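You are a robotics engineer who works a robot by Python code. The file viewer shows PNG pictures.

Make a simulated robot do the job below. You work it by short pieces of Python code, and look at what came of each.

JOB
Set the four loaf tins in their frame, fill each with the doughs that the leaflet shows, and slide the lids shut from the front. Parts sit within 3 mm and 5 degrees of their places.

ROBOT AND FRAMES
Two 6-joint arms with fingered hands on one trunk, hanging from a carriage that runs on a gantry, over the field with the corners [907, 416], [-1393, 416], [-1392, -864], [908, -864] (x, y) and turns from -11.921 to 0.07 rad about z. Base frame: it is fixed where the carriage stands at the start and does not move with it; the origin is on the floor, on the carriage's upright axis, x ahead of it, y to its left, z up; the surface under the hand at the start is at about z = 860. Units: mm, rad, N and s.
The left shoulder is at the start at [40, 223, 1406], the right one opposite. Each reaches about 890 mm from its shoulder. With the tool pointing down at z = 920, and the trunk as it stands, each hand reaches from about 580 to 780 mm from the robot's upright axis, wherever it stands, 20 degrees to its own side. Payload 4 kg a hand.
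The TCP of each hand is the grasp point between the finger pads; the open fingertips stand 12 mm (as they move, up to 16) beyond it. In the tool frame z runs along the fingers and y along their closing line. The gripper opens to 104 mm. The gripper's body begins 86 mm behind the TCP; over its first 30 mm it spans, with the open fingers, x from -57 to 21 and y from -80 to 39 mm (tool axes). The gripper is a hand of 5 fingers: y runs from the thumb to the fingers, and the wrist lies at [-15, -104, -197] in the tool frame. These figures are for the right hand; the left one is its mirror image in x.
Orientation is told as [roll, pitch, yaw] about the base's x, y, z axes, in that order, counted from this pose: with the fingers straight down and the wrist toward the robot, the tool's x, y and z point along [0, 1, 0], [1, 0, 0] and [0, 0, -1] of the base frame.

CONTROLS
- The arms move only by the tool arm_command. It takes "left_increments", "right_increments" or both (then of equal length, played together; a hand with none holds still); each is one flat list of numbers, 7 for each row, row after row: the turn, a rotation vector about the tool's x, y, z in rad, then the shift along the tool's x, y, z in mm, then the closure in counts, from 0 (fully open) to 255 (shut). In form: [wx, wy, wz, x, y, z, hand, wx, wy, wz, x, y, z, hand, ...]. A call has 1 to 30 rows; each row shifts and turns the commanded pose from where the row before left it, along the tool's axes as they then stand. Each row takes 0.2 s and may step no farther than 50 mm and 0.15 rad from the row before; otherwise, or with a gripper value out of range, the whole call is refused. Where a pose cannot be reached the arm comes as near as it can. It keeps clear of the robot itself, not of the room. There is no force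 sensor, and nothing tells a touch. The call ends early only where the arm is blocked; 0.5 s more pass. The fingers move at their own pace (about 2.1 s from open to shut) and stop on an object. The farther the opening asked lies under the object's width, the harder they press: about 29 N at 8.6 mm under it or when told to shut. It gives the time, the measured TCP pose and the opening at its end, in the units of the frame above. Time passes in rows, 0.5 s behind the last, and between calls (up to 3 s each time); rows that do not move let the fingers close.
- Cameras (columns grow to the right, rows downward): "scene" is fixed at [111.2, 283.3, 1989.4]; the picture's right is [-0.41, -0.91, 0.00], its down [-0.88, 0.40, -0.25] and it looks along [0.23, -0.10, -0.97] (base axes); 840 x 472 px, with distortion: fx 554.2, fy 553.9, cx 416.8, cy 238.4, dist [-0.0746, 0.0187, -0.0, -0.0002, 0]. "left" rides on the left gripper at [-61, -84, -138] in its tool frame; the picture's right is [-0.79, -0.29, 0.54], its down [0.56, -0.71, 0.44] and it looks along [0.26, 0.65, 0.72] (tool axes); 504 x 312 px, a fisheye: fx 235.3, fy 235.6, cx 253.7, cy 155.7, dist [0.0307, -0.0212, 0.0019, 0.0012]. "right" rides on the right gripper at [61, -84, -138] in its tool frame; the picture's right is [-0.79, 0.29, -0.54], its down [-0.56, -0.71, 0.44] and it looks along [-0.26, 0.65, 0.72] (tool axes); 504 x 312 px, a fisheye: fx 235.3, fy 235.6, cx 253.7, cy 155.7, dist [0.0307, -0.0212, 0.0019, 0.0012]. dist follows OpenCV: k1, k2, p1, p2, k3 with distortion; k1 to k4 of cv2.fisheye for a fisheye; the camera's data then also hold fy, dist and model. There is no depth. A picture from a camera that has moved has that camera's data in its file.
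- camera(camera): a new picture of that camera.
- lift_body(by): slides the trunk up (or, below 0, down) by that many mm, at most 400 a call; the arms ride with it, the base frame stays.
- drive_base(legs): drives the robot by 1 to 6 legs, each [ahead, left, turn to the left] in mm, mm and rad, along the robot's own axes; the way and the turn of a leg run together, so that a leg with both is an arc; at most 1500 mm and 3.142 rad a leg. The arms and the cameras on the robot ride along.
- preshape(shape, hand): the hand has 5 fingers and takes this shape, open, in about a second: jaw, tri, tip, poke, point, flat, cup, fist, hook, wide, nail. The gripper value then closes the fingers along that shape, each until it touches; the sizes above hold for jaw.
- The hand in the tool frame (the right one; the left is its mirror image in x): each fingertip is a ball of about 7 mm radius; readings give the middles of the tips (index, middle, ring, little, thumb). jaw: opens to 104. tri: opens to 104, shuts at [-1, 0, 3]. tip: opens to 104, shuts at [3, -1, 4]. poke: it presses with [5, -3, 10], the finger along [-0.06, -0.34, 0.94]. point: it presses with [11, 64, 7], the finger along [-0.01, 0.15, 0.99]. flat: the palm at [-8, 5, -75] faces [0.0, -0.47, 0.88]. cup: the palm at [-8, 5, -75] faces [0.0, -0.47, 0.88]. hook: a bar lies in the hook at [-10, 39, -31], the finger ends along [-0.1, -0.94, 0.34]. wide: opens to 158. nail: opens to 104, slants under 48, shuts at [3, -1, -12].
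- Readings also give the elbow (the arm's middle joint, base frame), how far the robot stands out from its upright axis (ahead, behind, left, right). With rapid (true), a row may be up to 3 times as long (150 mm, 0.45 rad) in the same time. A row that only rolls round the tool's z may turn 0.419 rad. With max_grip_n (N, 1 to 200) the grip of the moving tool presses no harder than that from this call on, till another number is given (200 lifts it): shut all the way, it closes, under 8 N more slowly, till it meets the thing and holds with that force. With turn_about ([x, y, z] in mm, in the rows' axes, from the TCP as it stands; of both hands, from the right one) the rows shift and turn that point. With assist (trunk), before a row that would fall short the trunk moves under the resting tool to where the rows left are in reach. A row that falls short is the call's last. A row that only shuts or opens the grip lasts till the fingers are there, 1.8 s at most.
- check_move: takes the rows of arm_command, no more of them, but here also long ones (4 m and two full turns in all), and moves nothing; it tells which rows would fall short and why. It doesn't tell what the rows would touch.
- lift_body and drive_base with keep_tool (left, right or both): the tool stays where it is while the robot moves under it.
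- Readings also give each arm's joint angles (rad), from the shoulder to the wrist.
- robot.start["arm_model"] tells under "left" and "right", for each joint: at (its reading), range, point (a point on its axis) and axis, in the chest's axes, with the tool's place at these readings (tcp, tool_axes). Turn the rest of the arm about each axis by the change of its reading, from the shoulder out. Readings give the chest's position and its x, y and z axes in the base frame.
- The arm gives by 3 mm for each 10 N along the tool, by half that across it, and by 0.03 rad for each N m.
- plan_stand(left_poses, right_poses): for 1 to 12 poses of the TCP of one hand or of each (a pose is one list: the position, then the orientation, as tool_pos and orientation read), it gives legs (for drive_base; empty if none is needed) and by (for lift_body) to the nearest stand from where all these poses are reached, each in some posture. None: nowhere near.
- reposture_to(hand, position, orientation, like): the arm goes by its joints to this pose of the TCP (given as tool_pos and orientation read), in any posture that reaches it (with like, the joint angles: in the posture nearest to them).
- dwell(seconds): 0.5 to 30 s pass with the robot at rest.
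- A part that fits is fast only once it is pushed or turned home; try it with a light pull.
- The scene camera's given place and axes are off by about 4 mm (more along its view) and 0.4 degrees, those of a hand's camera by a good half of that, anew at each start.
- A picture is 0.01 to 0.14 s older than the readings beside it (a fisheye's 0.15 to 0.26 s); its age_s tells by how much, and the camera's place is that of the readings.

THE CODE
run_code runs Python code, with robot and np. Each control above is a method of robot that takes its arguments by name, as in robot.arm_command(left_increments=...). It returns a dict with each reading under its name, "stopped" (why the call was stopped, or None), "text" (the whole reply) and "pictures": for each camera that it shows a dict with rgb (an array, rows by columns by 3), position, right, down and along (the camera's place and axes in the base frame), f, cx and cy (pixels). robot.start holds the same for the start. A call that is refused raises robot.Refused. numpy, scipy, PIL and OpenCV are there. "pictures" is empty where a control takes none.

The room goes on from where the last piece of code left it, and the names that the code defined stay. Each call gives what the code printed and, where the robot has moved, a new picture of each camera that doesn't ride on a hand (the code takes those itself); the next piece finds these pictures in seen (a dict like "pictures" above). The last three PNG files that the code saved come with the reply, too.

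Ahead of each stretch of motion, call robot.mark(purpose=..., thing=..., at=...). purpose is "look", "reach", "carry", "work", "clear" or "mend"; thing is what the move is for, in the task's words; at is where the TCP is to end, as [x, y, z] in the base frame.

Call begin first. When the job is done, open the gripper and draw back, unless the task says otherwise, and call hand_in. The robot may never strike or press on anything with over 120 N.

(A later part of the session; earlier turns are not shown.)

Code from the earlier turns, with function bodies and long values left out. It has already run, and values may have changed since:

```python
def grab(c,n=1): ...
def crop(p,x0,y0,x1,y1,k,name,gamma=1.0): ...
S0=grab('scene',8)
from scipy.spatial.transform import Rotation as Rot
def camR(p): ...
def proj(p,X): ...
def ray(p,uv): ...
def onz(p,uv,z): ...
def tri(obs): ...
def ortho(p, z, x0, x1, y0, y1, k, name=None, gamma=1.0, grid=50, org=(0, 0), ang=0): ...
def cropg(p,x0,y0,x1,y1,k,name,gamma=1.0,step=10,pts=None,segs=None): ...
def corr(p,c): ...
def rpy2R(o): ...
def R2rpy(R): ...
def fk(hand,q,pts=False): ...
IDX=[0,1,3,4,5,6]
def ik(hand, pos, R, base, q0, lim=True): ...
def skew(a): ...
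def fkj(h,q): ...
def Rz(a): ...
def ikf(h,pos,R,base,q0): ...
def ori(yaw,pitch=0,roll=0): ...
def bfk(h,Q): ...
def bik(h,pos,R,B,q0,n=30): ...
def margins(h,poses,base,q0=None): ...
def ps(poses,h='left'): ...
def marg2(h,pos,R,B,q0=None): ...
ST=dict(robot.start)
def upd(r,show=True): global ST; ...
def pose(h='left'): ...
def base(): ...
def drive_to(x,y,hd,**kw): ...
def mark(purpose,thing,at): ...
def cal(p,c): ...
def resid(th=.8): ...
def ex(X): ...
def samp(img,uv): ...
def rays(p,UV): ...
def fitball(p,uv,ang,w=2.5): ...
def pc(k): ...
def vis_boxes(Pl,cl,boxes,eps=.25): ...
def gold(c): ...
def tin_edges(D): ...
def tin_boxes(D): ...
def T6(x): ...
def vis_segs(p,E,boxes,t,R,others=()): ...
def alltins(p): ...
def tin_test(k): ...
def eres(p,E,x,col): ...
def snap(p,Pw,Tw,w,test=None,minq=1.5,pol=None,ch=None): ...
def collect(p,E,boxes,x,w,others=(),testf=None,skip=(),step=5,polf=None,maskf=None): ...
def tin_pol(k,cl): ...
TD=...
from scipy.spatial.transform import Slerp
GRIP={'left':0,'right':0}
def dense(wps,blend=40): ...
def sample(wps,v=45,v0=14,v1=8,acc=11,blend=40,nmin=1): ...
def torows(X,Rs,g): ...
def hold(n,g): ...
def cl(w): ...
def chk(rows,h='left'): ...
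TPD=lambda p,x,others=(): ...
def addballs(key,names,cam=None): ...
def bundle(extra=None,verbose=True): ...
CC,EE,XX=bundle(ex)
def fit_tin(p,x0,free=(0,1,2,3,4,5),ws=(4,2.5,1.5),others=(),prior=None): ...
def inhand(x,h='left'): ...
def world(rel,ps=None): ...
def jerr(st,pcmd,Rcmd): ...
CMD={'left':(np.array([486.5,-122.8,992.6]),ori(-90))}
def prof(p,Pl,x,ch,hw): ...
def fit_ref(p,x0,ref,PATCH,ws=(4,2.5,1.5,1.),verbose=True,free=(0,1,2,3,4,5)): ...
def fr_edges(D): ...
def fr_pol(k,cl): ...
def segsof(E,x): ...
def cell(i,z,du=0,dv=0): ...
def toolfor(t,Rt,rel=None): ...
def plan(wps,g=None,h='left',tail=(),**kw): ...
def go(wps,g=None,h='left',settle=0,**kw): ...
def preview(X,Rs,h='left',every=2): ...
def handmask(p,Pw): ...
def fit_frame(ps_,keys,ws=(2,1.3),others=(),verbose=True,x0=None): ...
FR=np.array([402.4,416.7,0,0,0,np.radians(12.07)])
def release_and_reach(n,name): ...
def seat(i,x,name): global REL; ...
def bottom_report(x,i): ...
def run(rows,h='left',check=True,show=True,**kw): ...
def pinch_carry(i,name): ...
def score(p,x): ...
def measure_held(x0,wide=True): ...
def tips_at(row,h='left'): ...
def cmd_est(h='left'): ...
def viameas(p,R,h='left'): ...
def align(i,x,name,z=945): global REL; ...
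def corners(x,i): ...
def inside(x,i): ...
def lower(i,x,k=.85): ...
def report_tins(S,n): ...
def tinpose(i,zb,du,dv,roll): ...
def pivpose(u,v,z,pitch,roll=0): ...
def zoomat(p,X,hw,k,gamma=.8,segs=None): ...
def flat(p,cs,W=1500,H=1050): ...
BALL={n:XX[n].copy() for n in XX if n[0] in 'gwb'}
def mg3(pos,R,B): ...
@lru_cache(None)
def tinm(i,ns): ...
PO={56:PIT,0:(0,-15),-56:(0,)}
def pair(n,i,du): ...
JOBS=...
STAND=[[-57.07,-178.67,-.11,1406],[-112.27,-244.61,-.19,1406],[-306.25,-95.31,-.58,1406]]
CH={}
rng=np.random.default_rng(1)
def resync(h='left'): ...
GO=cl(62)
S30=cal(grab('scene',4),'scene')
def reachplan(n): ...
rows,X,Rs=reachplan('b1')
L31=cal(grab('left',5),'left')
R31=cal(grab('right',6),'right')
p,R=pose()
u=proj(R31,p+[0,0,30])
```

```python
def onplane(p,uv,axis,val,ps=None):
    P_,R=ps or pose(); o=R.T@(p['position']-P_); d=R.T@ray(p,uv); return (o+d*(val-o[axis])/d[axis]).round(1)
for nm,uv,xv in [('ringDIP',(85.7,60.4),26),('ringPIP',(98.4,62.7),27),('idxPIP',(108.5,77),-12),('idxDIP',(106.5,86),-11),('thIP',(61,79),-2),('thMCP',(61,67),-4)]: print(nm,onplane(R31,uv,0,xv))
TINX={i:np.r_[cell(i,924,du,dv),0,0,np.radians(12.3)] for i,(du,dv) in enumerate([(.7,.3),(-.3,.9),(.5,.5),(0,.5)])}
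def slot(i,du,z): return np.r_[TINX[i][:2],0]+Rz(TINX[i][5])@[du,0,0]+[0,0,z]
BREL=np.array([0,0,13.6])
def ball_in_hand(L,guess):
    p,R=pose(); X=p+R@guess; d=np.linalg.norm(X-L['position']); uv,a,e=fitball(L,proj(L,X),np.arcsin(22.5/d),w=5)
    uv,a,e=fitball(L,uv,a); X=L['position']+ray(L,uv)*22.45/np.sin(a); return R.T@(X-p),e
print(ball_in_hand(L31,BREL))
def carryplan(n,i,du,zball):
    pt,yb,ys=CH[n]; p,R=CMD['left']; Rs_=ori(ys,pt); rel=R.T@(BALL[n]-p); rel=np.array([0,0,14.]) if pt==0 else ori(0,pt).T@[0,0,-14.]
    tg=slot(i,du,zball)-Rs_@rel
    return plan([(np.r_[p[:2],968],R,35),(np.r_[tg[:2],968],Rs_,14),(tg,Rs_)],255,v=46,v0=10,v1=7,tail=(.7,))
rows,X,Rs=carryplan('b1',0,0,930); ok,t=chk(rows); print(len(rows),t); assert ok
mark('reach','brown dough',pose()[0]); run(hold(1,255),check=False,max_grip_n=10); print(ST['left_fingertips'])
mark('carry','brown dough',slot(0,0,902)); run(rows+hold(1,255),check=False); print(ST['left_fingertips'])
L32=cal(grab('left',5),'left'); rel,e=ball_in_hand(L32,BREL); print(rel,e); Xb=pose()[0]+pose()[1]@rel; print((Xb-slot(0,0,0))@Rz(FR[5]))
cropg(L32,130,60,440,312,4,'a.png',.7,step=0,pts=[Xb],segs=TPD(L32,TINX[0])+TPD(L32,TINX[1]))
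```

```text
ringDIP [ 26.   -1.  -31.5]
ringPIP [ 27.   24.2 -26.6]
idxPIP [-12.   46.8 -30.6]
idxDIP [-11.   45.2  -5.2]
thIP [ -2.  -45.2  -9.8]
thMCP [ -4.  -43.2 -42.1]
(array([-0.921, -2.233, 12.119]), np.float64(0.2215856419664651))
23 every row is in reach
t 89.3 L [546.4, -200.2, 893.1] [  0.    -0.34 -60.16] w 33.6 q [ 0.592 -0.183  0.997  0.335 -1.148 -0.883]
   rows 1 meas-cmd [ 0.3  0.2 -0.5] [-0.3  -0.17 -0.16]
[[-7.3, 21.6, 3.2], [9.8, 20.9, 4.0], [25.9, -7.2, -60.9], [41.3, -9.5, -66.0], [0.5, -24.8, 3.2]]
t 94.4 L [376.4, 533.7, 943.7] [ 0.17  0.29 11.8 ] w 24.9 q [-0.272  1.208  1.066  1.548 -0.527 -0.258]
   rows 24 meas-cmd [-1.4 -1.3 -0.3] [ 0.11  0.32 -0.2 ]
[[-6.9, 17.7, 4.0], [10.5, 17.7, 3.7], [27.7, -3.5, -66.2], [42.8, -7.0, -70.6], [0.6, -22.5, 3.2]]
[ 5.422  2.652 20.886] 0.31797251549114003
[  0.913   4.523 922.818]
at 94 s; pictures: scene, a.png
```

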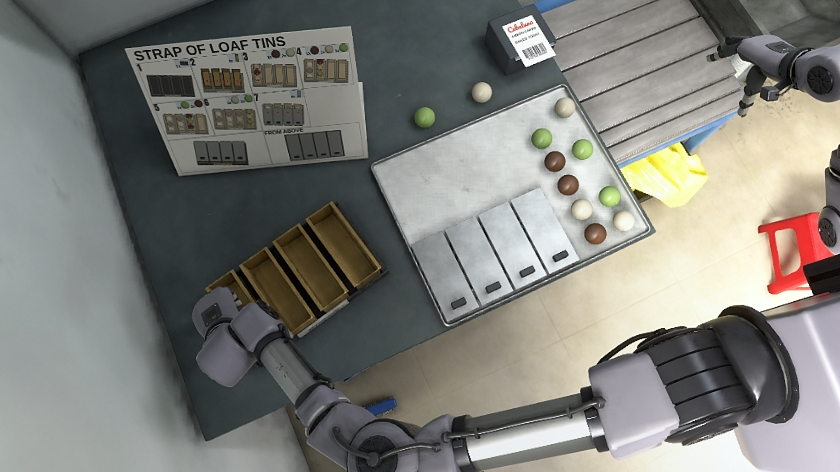

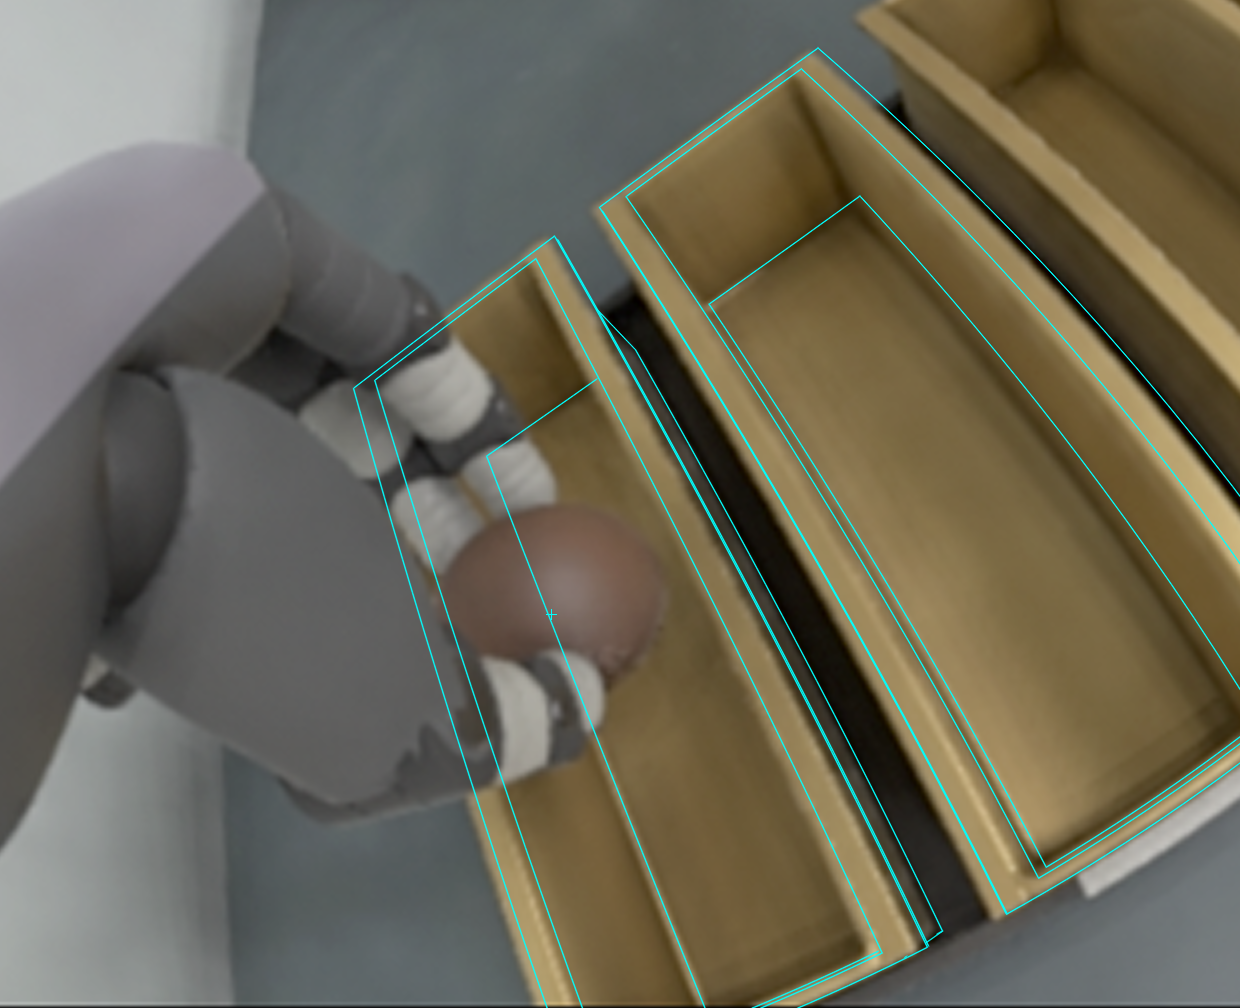

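```python
p,R=pose()
def circ(L,X,r=22.5):
    a=X-L['position']; d=np.linalg.norm(a); a/=d; e1=np.cross(a,[1,0,0]); e1/=np.linalg.norm(e1); e2=np.cross(a,e1); t=np.linspace(0,2*np.pi,25); rr=r/np.sqrt(1-(r/d)**2)
    P_=X+rr*(np.cos(t)[:,None]*e1+np.sin(t)[:,None]*e2); return list(zip(P_[:-1],P_[1:]))
cropg(L32,215,150,320,265,11,'a.png',.7,step=0,pts=[p+R@t for t in np.array(ST['left_fingertips'])[[0,1,4]]],segs=circ(L32,p+R@[0,-1.5,13.5]))
```

```text
at 94 s; pictures: a.png
```

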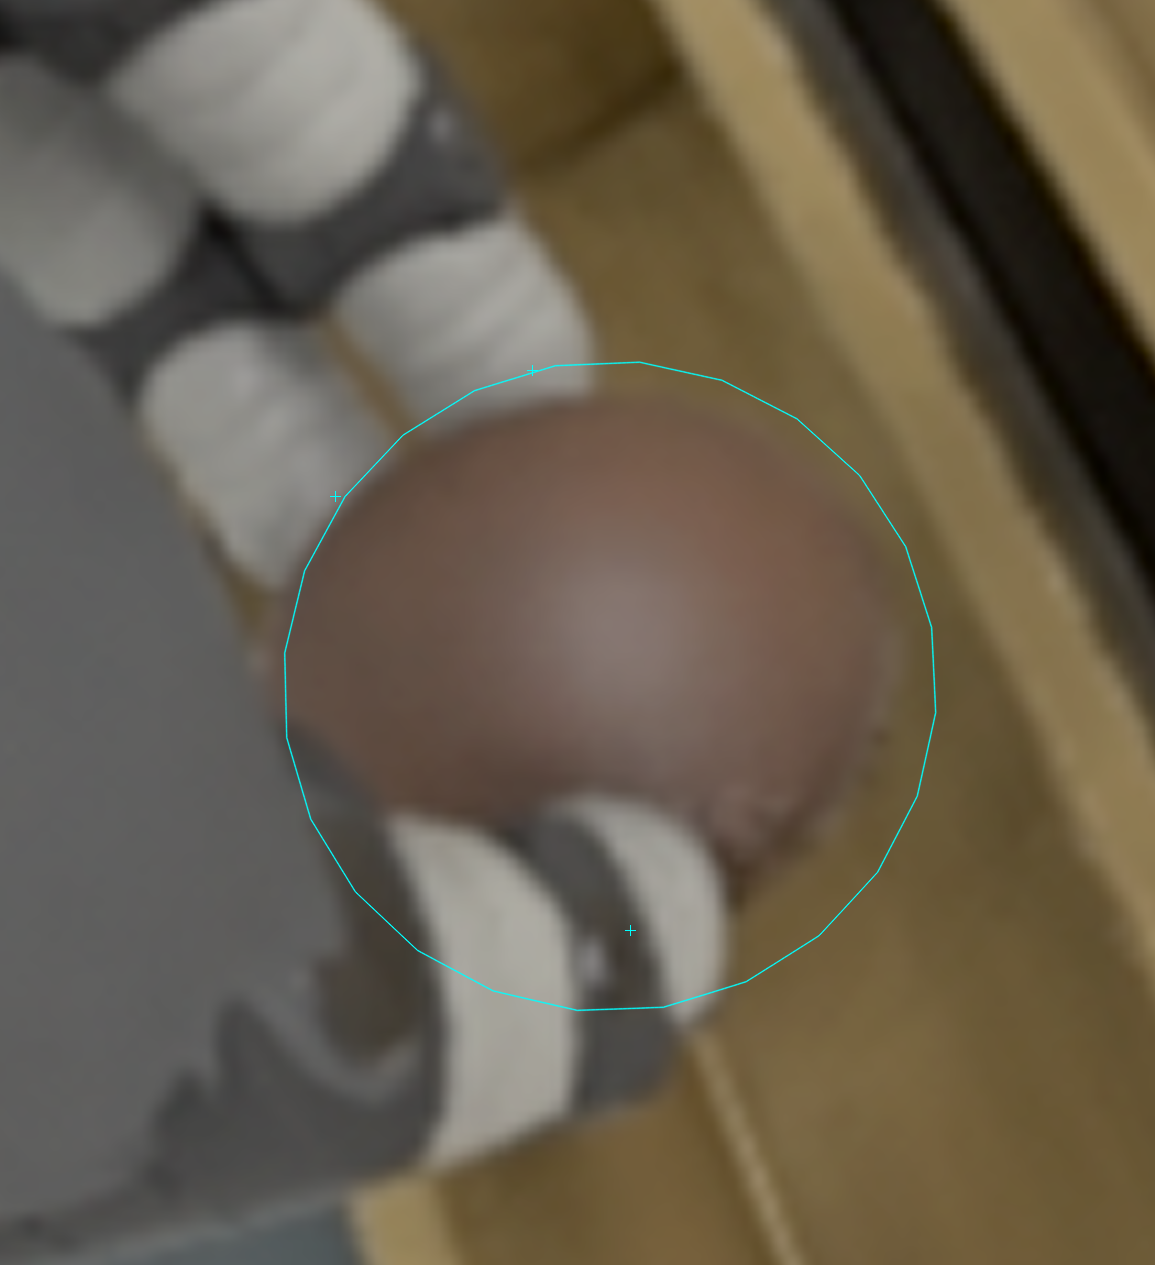

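```python
p,R=pose(); tg=slot(0,0,903.5)-R@np.array([1,-1.7,0])
mark('carry','brown dough',tg)
rows,X,Rs=plan([viameas(tg,ori(12.3))],255,v=16,v0=12,v1=6,tail=(.7,)); run(rows,max_grip_n=3); print(ST['left_fingertips'])
mark('clear','brown dough',tg+[0,0,60])
run(hold(1,cl(52))+hold(1,cl(52)),check=False); print(ST['left_fingertips'])
L33=cal(grab('left',5),'left'); p,R=pose()
cropg(L33,190,130,340,280,8,'a.png',.7,step=0,pts=[p+R@t for t in np.array(ST['left_fingertips'])[[0,1,4]]],segs=circ(L33,slot(0,0,886)))
```

```text
t 95.8 L [380.2, 535.1, 902.9] [-0.11 -0.11 12.2 ] w 25.7 q [-0.03   1.054  0.855  1.475 -0.607 -0.459]
   rows 5 meas-cmd [-0.9 -0.5 -0.9] [ 0.02  0.18 -0.29]
[[-7.2, 19.3, 4.4], [10.5, 17.7, 3.7], [26.8, -6.4, -62.1], [41.6, -7.8, -67.9], [-0.5, -22.9, 3.2]]
t 97.5 L [380.3, 535.3, 903.3] [-0.11 -0.23 12.2 ] w 51.4 q [-0.031  1.054  0.855  1.475 -0.606 -0.457]
   rows 2 meas-cmd [-0.8 -0.3 -0.5] [ 0.04  0.07 -0.29]
[[-8.9, 32.9, 4.2], [10.3, 33.2, 3.4], [25.7, -7.2, -56.1], [41.4, -9.3, -61.8], [-0.1, -34.3, 3.1]]
at 98 s; pictures: scene, a.png
```

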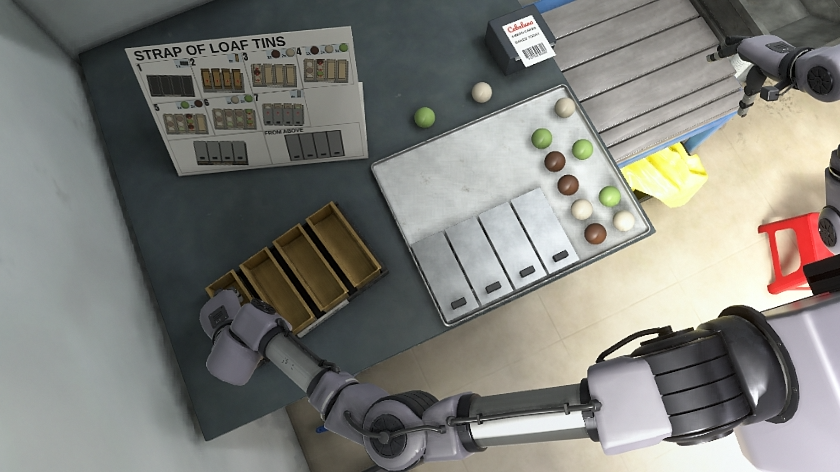

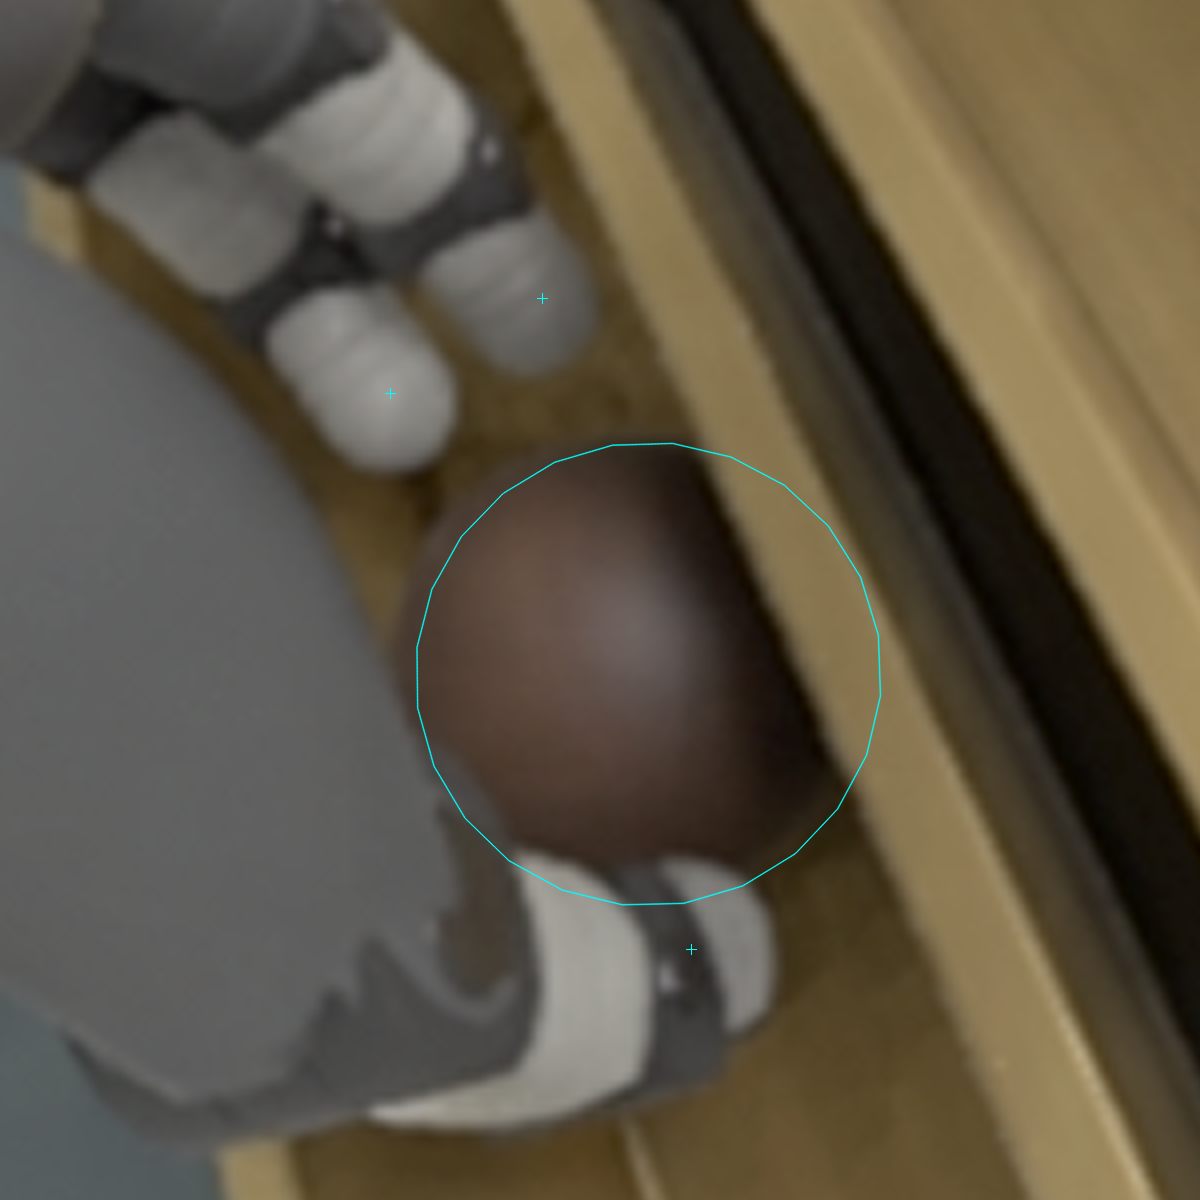

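```python
NAME={'b':'brown dough','w':'white dough','g':'green dough'}
GC=cl(31); GREL=cl(54)
def relz(i,du,Rr,rel):
    t,Rt=T6(TINX[i]); parts=[((-9,34.2,4.2),8.3),((10.3,34.2,3.6),8.3),((0,-35.3,3.1),8.8),((-10.5,42,-6),10),((11,42,-7),10),((-1,-42,-10),11),((26,22,-30),9),((26,-1,-33),9)]
    for z in np.arange(889.5,935,.5):
        p=slot(i,du,z)-Rr@rel; ok=True
        for c,r in parts:
            q=Rt.T@(p+Rr@np.array(c)-t)
            for lo,hi in tin_boxes(TD)[:4]+tin_boxes(TD)[5:]:
                if np.linalg.norm(q-np.clip(q,lo,hi))<r: ok=False
        if ok: return z
def fetch(n):
    rows,X,Rs=reachplan(n); ok,t=chk(rows); assert ok,t
    mark('reach',NAME[n[0]],X[-1]); run(rows,check=False)
    e=pose()[0]-X[-1]; assert np.linalg.norm(e)<5,e
    run(hold(1,GC),check=False,max_grip_n=5); print(ST['left_fingertips'][:2],ST['left_fingertips'][4])
    assert ST['left_gripper_width']>27
def carry(n,i,du):
    pt,yb,ys=CH[n]; p,R=CMD['left']; Rr=ori(ys,pt); pm,Rm=pose(); rel=Rm.T@(BALL[n]-pm); rel=ori(0,pt).T@[0,0,-14.]*np.array([1,.3,1])+[.7,-.7,0]; rel[2]=(Rm.T@(BALL[n]-pm))[2]
    z=relz(i,du,Rr,rel); tg=slot(i,du,z)-Rr@rel; print('release ball z',z,'rel',rel)
    rows,X,Rs=plan([(np.r_[p[:2],968],R,35),(np.r_[tg[:2],968],Rr,14),(tg,Rr)],GC,v=46,v0=10,v1=7,tail=(.7,)); ok,t=chk(rows); assert ok,t
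    mark('carry',NAME[n[0]],tg); run(rows+hold(1,GC),check=False)
    e=pose()[0]-tg; print('   off',e.round(1))
    return tg,Rr,rel
fetch('w2'); tg,Rr,rel=carry('w2',0,55.5); print(ST['left_fingertips'])
L34=cal(grab('left',5),'left'); p,R=pose()
cropg(L34,170,110,360,312,6,'a.png',.7,step=0,segs=circ(L34,p+R@rel)+TPD(L34,TINX[0])+circ(L34,slot(0,0,886)))
```

```text
Traceback (most recent call last):
  File "code77", line 26, in <module>
    fetch('w2'); tg,Rr,rel=carry('w2',0,55.5); print(ST['left_fingertips'])
    ~~~~~^^^^^^
  File "code77", line 14, in fetch
    rows,X,Rs=reachplan(n); ok,t=chk(rows); assert ok,t
                                                   ^^
AssertionError: left hand would fall short: row 20, 21 (row 20: the arm would meet the robot's body; short by 31.0 mm and 0.052 rad; another posture of the arm reaches the last pose; with assist the robot looks for a place from which the rows are in reach)
at 98 s; pictures: scene
```

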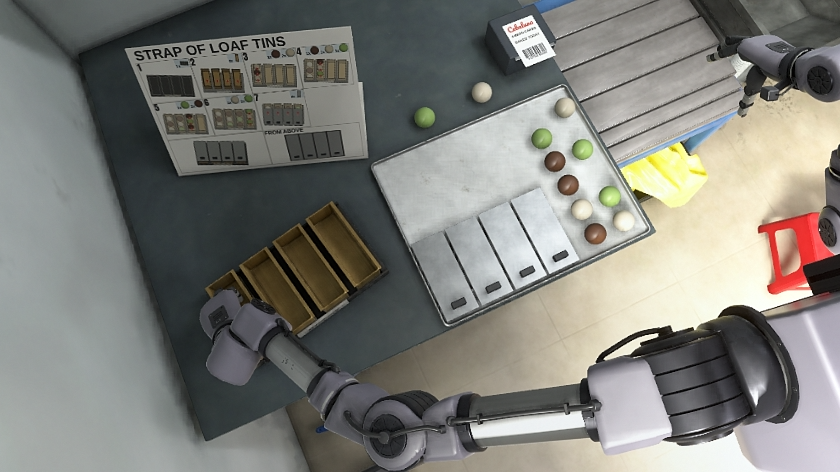

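```python
rows,X,Rs=reachplan('w2'); 
q=np.array(ST['left_joint angles'])[IDX]
for i in range(len(X)):
    q=bik('left',X[i:i+1],Rs[i],[base()],q)[0][0]
    if i>=17: print(i,X[i].round(0),q.round(2))
def reachplan(n,zv=940):
    pt,yb,ys=CH[n]; p,R=CMD['left']; tg=BALL[n]+[0,0,14]; Rb=ori(yb,pt); w=[]
    if p[2]<955: w.append((np.r_[p[:2],964],R,18))
    w+=[(np.r_[tg[:2],zv],Rb,28),(tg,Rb)]
    if p[1]>300:
        f=(p[1]-215)/(p[1]-tg[1]); w.insert(-2,(np.r_[p[:2]+f*(tg[:2]-p[:2]),960],Slerp([0,1],Rot.from_matrix([R,Rb]))(f).as_matrix(),60))
    return plan(w,lambda i,n,X: GRIP['left'] if (i<3 and X[2]<945) else GO,v=46,v0=12,v1=7,tail=(.7,))
for c in [(-15,-60,12),(-15,-75,12),(-8,-60,12),(0,-60,12),(0,-40,12)]:
    CH['w2']=c; rows,X,Rs=reachplan('w2'); print(c,chk(rows)[1][:130],bik('left',X[-5:],Rs[-5:],[base()]*5,q)[0][:,1].round(2))
```

```text
17 [493. -96. 963.] [ 0.2   0.01  1.76  0.49 -1.24 -0.58]
18 [ 501. -141.  963.] [ 0.25 -0.09  1.68  0.45 -1.25 -0.66]
19 [ 509. -186.  963.] [ 0.31 -0.18  1.58  0.42 -1.24 -0.74]
20 [ 517. -230.  962.] [ 0.38 -0.25  1.47  0.4  -1.21 -0.81]
21 [ 523. -267.  951.] [ 0.43 -0.29  1.33  0.4  -1.15 -0.88]
22 [ 524. -274.  922.] [ 0.45 -0.28  1.22  0.44 -1.06 -0.94]
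23 [ 524. -274.  902.] [ 0.46 -0.27  1.15  0.47 -1.01 -0.97]
24 [ 524. -274.  896.] [ 0.46 -0.26  1.13  0.48 -0.99 -0.98]
25 [ 524. -274.  893.] [ 0.46 -0.26  1.12  0.49 -0.98 -0.99]
(-15, -60, 12) left hand would fall short: row 20, 21, 22 (row 20: the arm would meet the robot's body; short by 10.0 mm and 0.017 rad; another p [-0.27 -0.28 -0.27 -0.26 -0.26]
(-15, -75, 12) every row is in reach [-0.19 -0.21 -0.2  -0.2  -0.2 ]
(-8, -60, 12) left hand would fall short: row 20, 21, 22 (row 20: the arm would meet the robot's body; short by 28.0 mm and 0.035 rad; another p [-0.3  -0.31 -0.3  -0.29 -0.29]
(0, -60, 12) left hand would fall short: row 20, 21, 22 (row 20: the arm would meet the robot's body; short by 44.0 mm and 0.07 rad; another po [-0.33 -0.34 -0.33 -0.33 -0.32]
(0, -40, 12) left hand would fall short: row 18, 19, 20, 21, 22 (row 18: the arm would meet the robot's body; short by 14.0 mm and 0.017 rad; t [-0.41 -0.41 -0.4  -0.39 -0.39]
at 98 s; pictures: scene
```

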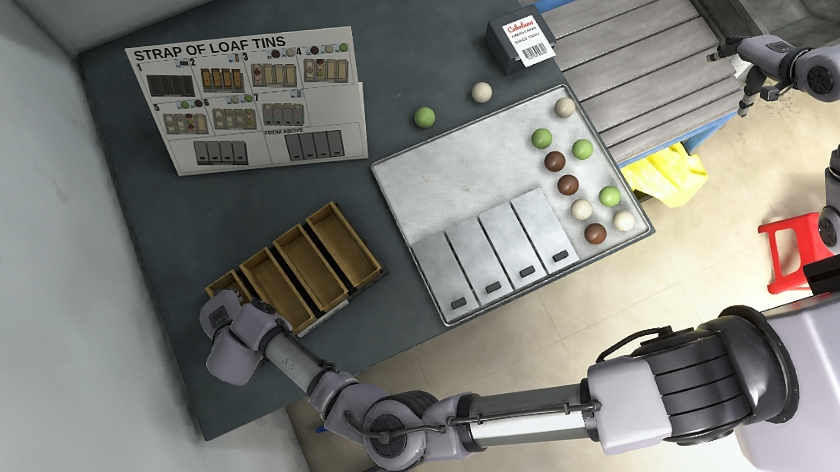

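```python
def mid(p,R,tg,Rb,z):
    f=(p[1]-215)/(p[1]-tg[1]); return (np.r_[p[:2]+f*(tg[:2]-p[:2]),z],Slerp([0,1],Rot.from_matrix([R,Rb]))(f).as_matrix(),60)
def reachplan(n,zv=940,start=None):
    pt,yb,ys=CH[n]; p,R=start or CMD['left']; Rb=ori(yb,pt); tg=BALL[n]-Rb@[0,0,14]; w=[]
    if p[2]<955: w.append((np.r_[p[:2],962],R,14 if p[2]<920 else 22))
    if p[1]>260: w.append(mid(p,R,tg,Rb,960))
    w+=[(np.r_[tg[:2],zv],Rb,28),(tg,Rb)]
    return plan(w,lambda i,n,X: GRIP['left'] if (i<3 and X[2]<945) else GO,v=46,v0=12,v1=7,tail=(.7,))
def carry(n,i,du):
    pt,yb,ys=CH[n]; p,R=CMD['left']; Rr=ori(ys,pt); pm,Rm=pose(); rel=np.array([.7,-.7,(Rm.T@(BALL[n]-pm))[2]])
    z=relz(i,du,Rr,rel); tg=slot(i,du,z)-Rr@rel; print('release ball z',z,'rel',rel)
    rows,X,Rs=plan([(np.r_[p[:2],948],R,25),mid(p,R,tg,Rr,966),(np.r_[tg[:2],968],Rr,14),(tg,Rr)],GC,v=46,v0=10,v1=7,tail=(.7,)); ok,t=chk(rows); assert ok,t
    mark('carry',NAME[n[0]],tg); run(rows+hold(1,GC),check=False)
    e=pose()[0]-tg; print('   off',e.round(1))
    return tg,Rr,rel
CH['w2']=(-15,-80,12)
fetch('w2'); tg,Rr,rel=carry('w2',0,55.5); print(ST['left_fingertips'])
L34=cal(grab('left',5),'left'); p,R=pose()
cropg(L34,170,110,360,312,6,'a.png',.7,step=0,segs=circ(L34,p+R@rel)+TPD(L34,TINX[0])+circ(L34,slot(0,0,886)))
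```

```text
t 102.7 L [524.2, -270.3, 894.9] [  0.11 -15.01 -79.98] w 61.4 q [ 0.651 -0.173  0.848  0.737 -1.175 -1.332]
   rows 25 meas-cmd [ 0.6 -0.3  1.9] [ 0.01 -0.11  0.04]
t 104.2 L [524.1, -269.9, 894.8] [  0.11 -15.01 -79.98] w 34.2 q [ 0.649 -0.173  0.852  0.735 -1.176 -1.33 ]
   rows 1 meas-cmd [0.5 0.1 1.8] [ 0.01 -0.11  0.04]
[[-7.9, 24.6, 4.2], [9.8, 22.9, 3.1]] [0.1, -25.2, 3.6]
release ball z 912.5 rel [ 0.7   -0.7   15.752]
t 109.6 L [427.3, 546.3, 926.3] [  0.   -14.84  12.15] w 30.2 q [ 0.054  1.052  0.764  1.808 -0.454 -0.819]
   rows 26 meas-cmd [-1.6  0.9 -1.6] [-0.03  0.16  0.15]
   off [-1.6  0.9 -1.6]
[[-8.2, 21.4, 3.7], [9.7, 22.2, 3.7], [25.5, -6.6, -54.8], [41.3, -10.0, -62.3], [-0.2, -23.9, 3.4]]
at 110 s; pictures: scene, a.png
```

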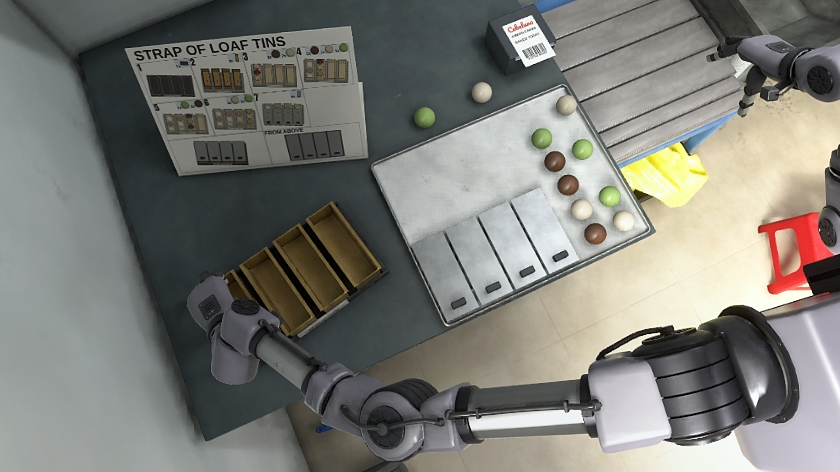

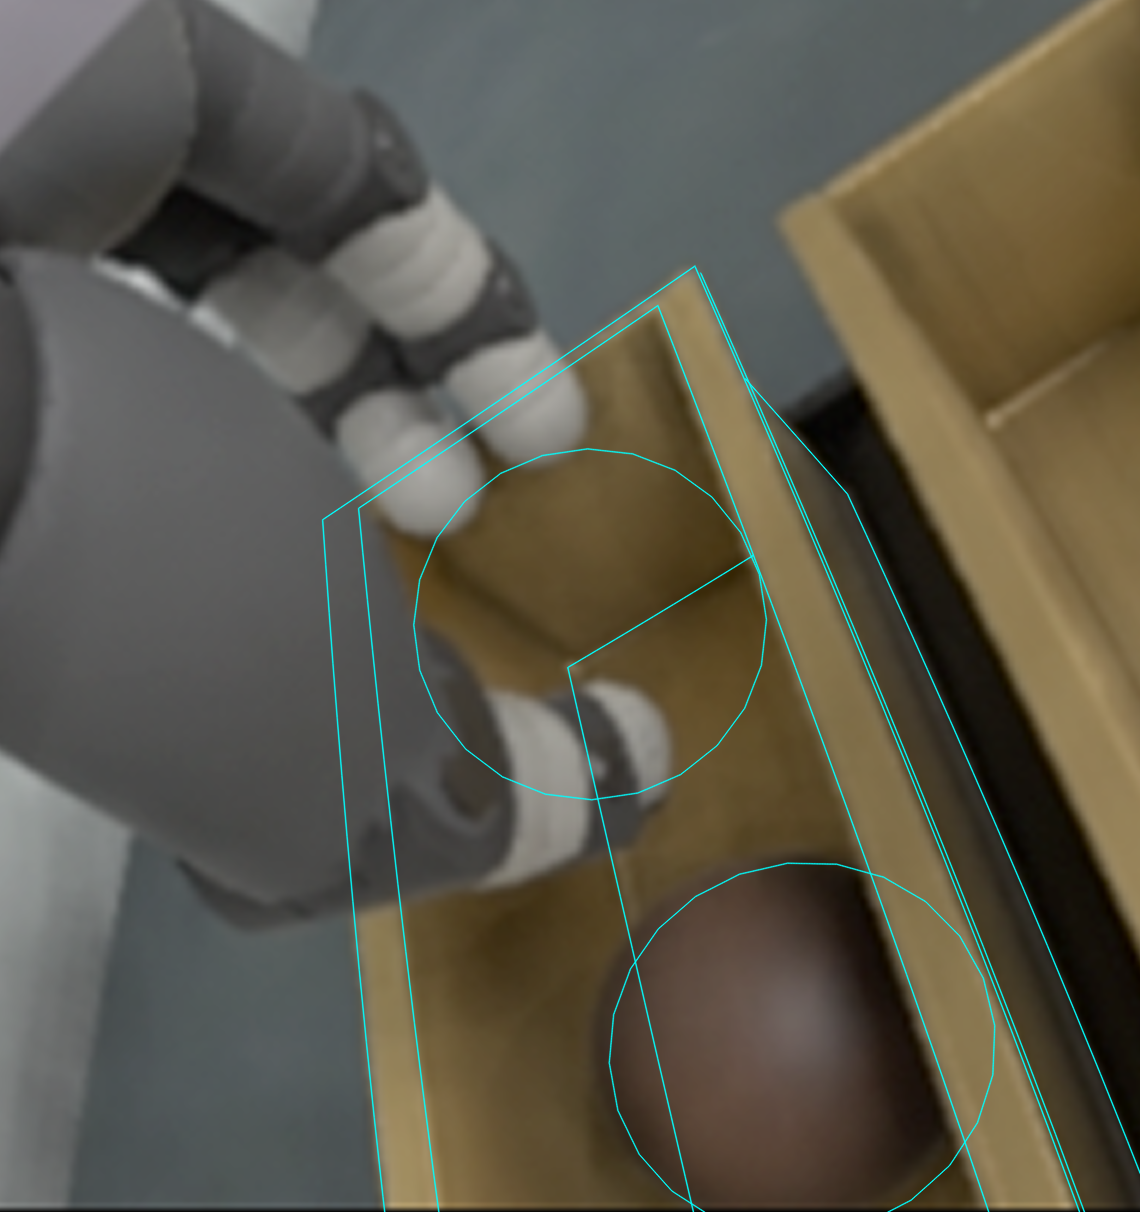

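```python
def scene_ball(S,X,w=3.5):
    d=np.linalg.norm(X-S['position']); uv,a,e=fitball(S,proj(S,X),np.arcsin(22.5/d),w=w); uv,a,e=fitball(S,uv,a); return onz(S,uv,X[2]),d*np.sin(a),e
S34=cal(grab('scene',4),'scene'); S0c=cal(S0,'scene')
def update_balls(S,names):
    for n in names:
        X,r,e=scene_ball(S,BALL[n]); X0=scene_ball(S0c,XX[n])[0]; d=X-X0
        print(n,d[:2].round(1),round(r,1),round(e,2),end='; ')
        if e<.3 and abs(r-22.5)<1: BALL[n]=XX[n]+d
    print()
update_balls(S34,[n for n in BALL if n!='b1'])
DEP=10.5; GC=cl(26)
def reachplan(n,zv=940,start=None):
    pt,yb,ys=CH[n]; p,R=start or CMD['left']; Rb=ori(yb,pt); tg=BALL[n]-Rb@[0,0,DEP]; w=[]
    if p[2]<955: w.append((np.r_[p[:2],962],R,14 if p[2]<920 else 22))
    if p[1]>260: w.append(mid(p,R,tg,Rb,960))
    w+=[(np.r_[tg[:2],zv],Rb,28),(tg,Rb)]
    return plan(w,lambda i,n,X: GRIP['left'] if (i<3 and X[2]<945) else GO,v=46,v0=12,v1=7,tail=(.7,))
def holding(n):
    L=cal(grab('left',2),'left'); p,R=pose(); uv=proj(L,p+R@[-6,0,DEP-3]); c=L['rgb'][int(uv[1])-3:int(uv[1])+4,int(uv[0])-3:int(uv[0])+4].mean((0,1)); return L,c
def fetch(n,purpose='reach'):
    rows,X,Rs=reachplan(n); ok,t=chk(rows); assert ok,t
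    mark(purpose,NAME[n[0]],X[-1]); run(rows,check=False)
    e=pose()[0]-X[-1]; assert np.linalg.norm(e)<5,e
    run(hold(1,GC),check=False,max_grip_n=8); print(ST['left_fingertips'][:2],ST['left_fingertips'][4])
fetch('w2','mend')
p,R=CMD['left']; print('ball in tool',pose()[1].T@(BALL['w2']-pose()[0])); REL_B=pose()[1].T@(BALL['w2']-pose()[0])
mark('carry','white dough',np.r_[p[:2],945]); go([(np.r_[p[:2]+[-3,15],945],R)],GC,v=22,v0=8,v1=14)
L35,c=holding('w2'); print(c,ST['left_fingertips'])
cropg(L35,190,130,360,290,6,'a.png',.7,step=0,segs=circ(L35,pose()[0]+pose()[1]@[.7,-.7,DEP]))
```

```text
b2 [-0.  0.] 22.7 0.07; b3 [-0.  0.] 22.7 0.09; b4 [0. 0.] 22.7 0.08; g1 [ 0.1 -0. ] 22.8 0.1; g2 [-0.  0.] 22.9 0.09; g3 [-0. -0.] 22.9 0.09; g4 [-0.1 -0.1] 23.0 0.1; w1 [-0.1 -0. ] 22.6 0.07; w2 [ 3.7 -6.1] 23.0 0.09; w3 [ 0.5 -0.5] 22.6 0.13; w4 [-0.2  1. ] 22.1 0.23; 
t 114.7 L [527.4, -277.3, 889.3] [  0.06 -15.18 -80.1 ] w 61.2 q [ 0.691 -0.176  0.757  0.756 -1.134 -1.363]
   rows 24 meas-cmd [-0.  -0.2 -0.3] [-0.17 -0.09 -0.08]
t 116.2 L [527.4, -277.6, 889.6] [  0.   -15.24 -80.04] w 34.3 q [ 0.691 -0.178  0.761  0.756 -1.134 -1.361]
   rows 1 meas-cmd [-0.  -0.5 -0. ] [-0.24 -0.04 -0.04]
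[[-7.9, 24.6, 3.6], [9.6, 24.6, 4.4]] [-0.3, -25.1, 3.4]
ball in tool [ 0.142 -0.541 10.345]
t 117.5 L [523.9, -262.9, 944.0] [  0.11 -15.13 -79.93] w 31.2 q [ 0.595 -0.18   1.101  0.688 -1.326 -1.199]
   rows 4 meas-cmd [-0.5 -0.8 -1. ] [-0.1  -0.13  0.1 ]
[150.755 142.735 123.633] [[-6.9, 22.3, 3.9], [10.0, 20.7, 2.6], [27.1, -3.6, -64.6], [42.7, -7.1, -71.3], [0.2, -24.0, 3.6]]
at 117 s; pictures: scene, a.png
```

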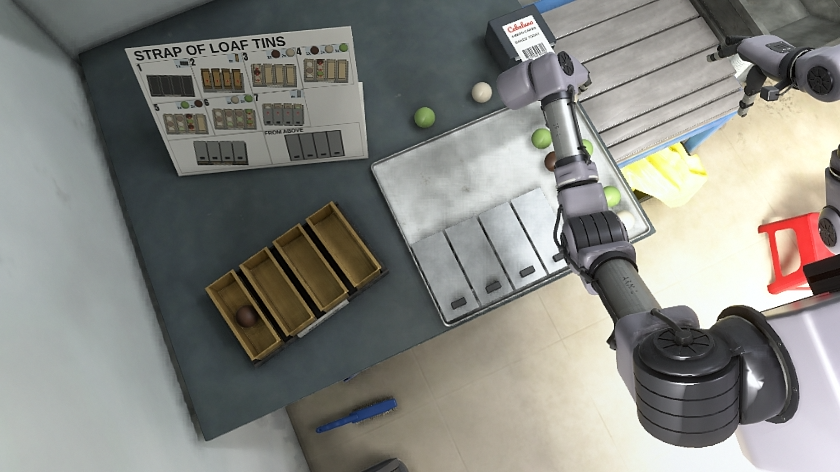

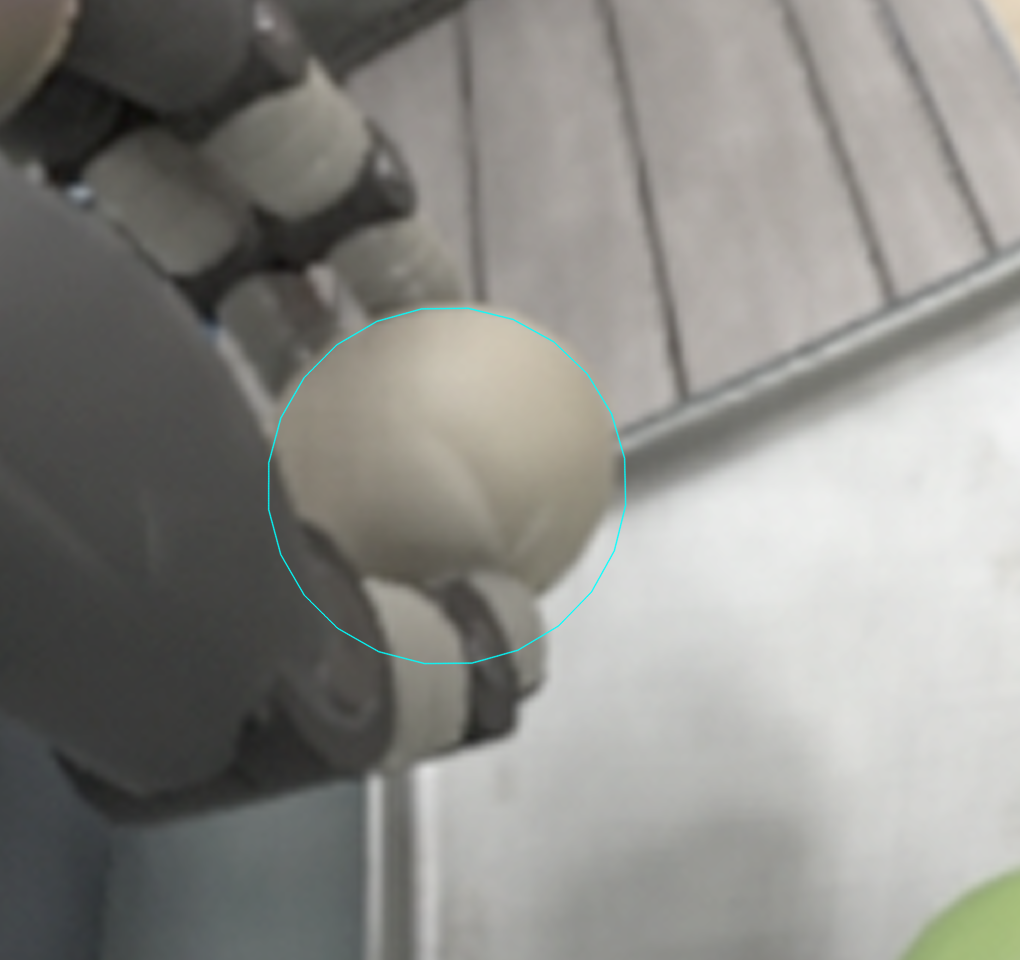

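```python
def tin_balls(S,lst):
    for i,du in lst:
        X,r,e=scene_ball(S,slot(i,du,886)); d=(X-slot(i,0,886))@Rz(TINX[i][5]); print('tin',i,du,'at',d[:2].round(1),'r',round(r,1),round(e,2))
S35=cal(grab('scene',4),'scene'); tin_balls(S35,[(0,0)])
def carry(n,i,du,relz_=None):
    pt,yb,ys=CH[n]; p,R=CMD['left']; Rr=ori(ys,pt); rel=np.array([.7,-.7,relz_ or DEP])
    z=relz(i,du,Rr,rel); tg=slot(i,du,z)-Rr@rel; print('release ball z',z)
    w=[(np.r_[p[:2],946],R,25)] if p[2]<930 else []
    rows,X,Rs=plan(w+[mid(p,R,tg,Rr,964),(np.r_[tg[:2],964],Rr,14),(tg,Rr)],GC,v=46,v0=10,v1=7,tail=(.7,)); ok,t=chk(rows); assert ok,t
    mark('carry',NAME[n[0]],tg); run(rows+hold(1,GC),check=False)
    e=pose()[0]-tg; print('   off',(e@Rz(FR[5])).round(1))
    return tg,Rr,rel
tg,Rr,rel=carry('w2',0,56); print(ST['left_fingertips'])
L36=cal(grab('left',5),'left'); p,R=pose()
cropg(L36,170,110,360,312,5,'a.png',.7,step=0,segs=circ(L36,p+R@rel)+TPD(L36,TINX[0]))
```

```text
tin 0 0 at [0.5 1.1] r 22.8 0.11
release ball z 917.5
t 122.3 L [430.9, 544.6, 926.5] [ -0.17 -14.9   12.15] w 30.3 q [ 0.072  1.047  0.75   1.805 -0.464 -0.829]
   rows 24 meas-cmd [ 0.2 -1.2 -1.3] [-0.18  0.07  0.1 ]
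   off [-0.  -1.2 -1.3]
[[-7.0, 20.7, 3.8], [10.0, 20.7, 2.6], [27.1, -3.6, -64.6], [42.7, -7.1, -71.3], [0.5, -23.0, 3.3]]
at 122 s; pictures: scene, a.png
```

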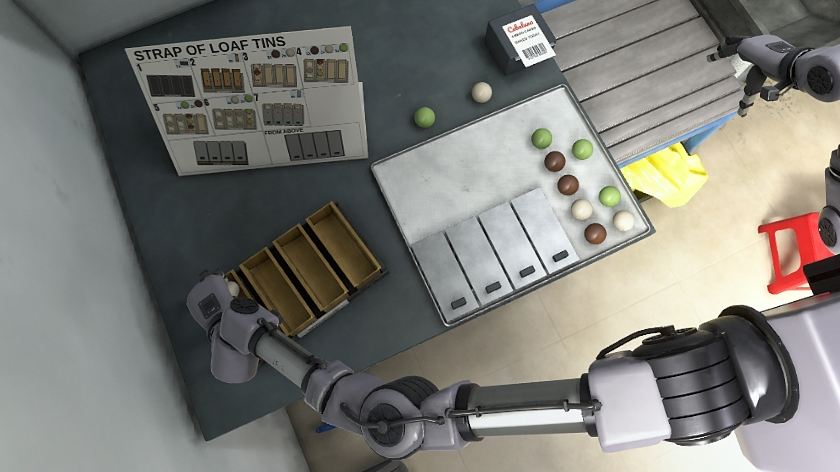

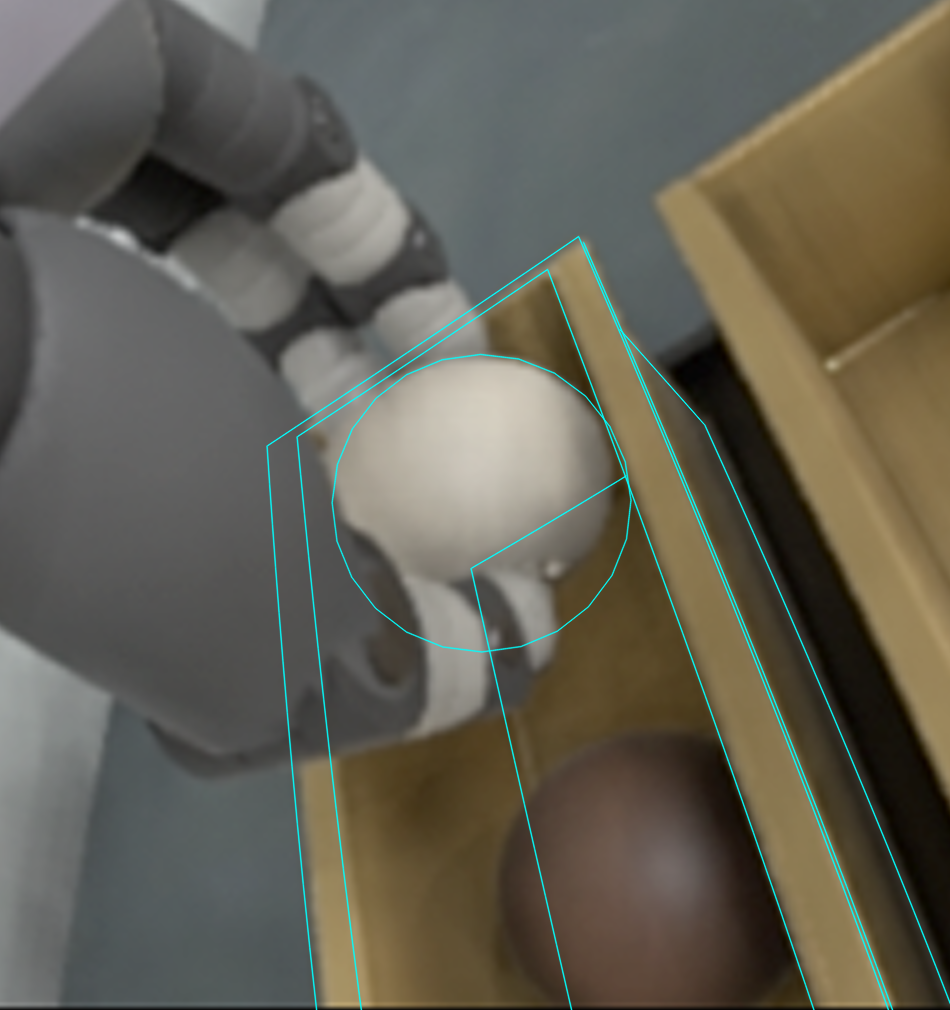

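```python
import inspect
print(pose(), base(), GRIP)
print(CH, JOBS, STAND)
```

```text
(array([430.9, 544.6, 926.5]), array([[-0.21 ,  0.945,  0.252],
       [ 0.978,  0.203,  0.051],
       [-0.003,  0.257, -0.966]])) [-82.3, -184.3, -0.167, 1406.0] {'left': 191, 'right': 0}
{'b1': (0, -60, 12), 'w2': (-15, -80, 12), 'w1': (0, -15, -20), 'w3': (0, -60, 12), 'b2': (0, -60, 45), 'g1': (0, 0, -20), 'g3': (0, -35, 12), 'b3': (0, -60, 28), 'b4': (0, -60, 45), 'w4': (-15, -60, 12), 'g2': (-15, -35, 12), 'g4': (0, -60, 45)} [[('b1', 0, 0), ('w2', 0, 56), ('w1', 0, -56)], [('w3', 1, 0), ('b2', 1, 56), ('g1', 1, -56)], [('g3', 2, 0), ('b3', 2, 56), ('b4', 2, -56), ('w4', 3, 0), ('g2', 3, 56), ('g4', 3, -56)]] [array([ -83.378, -185.851,   -0.169, 1406.   ]), array([-118.882, -236.488,   -0.216, 1406.   ]), array([-292.166,  -89.127,   -0.516, 1406.   ])]
at 122 s; pictures: none, as the robot has not moved
```

```python
mark('clear','white dough',pose()[0]); run(hold(1,GREL)+hold(1,GREL),check=False)
L=cal(grab('left',2),'left'); S=cal(grab('scene',3),'scene')
from PIL import Image
Image.fromarray(np.clip(L['rgb'],0,255).astype('uint8')).resize((1008,624)).save('L.png')
tin_balls(S,[(0,0),(0,56)])
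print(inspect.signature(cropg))
uv=proj(S,cell(1.5,900)); print(uv)
cropg(S,0,60,280,330,4,'S.png')
```

```text
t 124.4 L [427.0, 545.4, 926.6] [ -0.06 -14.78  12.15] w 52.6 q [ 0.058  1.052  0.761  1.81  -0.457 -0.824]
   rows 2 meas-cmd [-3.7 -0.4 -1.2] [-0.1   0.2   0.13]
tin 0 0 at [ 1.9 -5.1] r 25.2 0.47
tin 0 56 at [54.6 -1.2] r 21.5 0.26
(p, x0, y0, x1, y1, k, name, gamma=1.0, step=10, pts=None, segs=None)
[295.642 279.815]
at 124 s; pictures: scene, L.png, S.png
```

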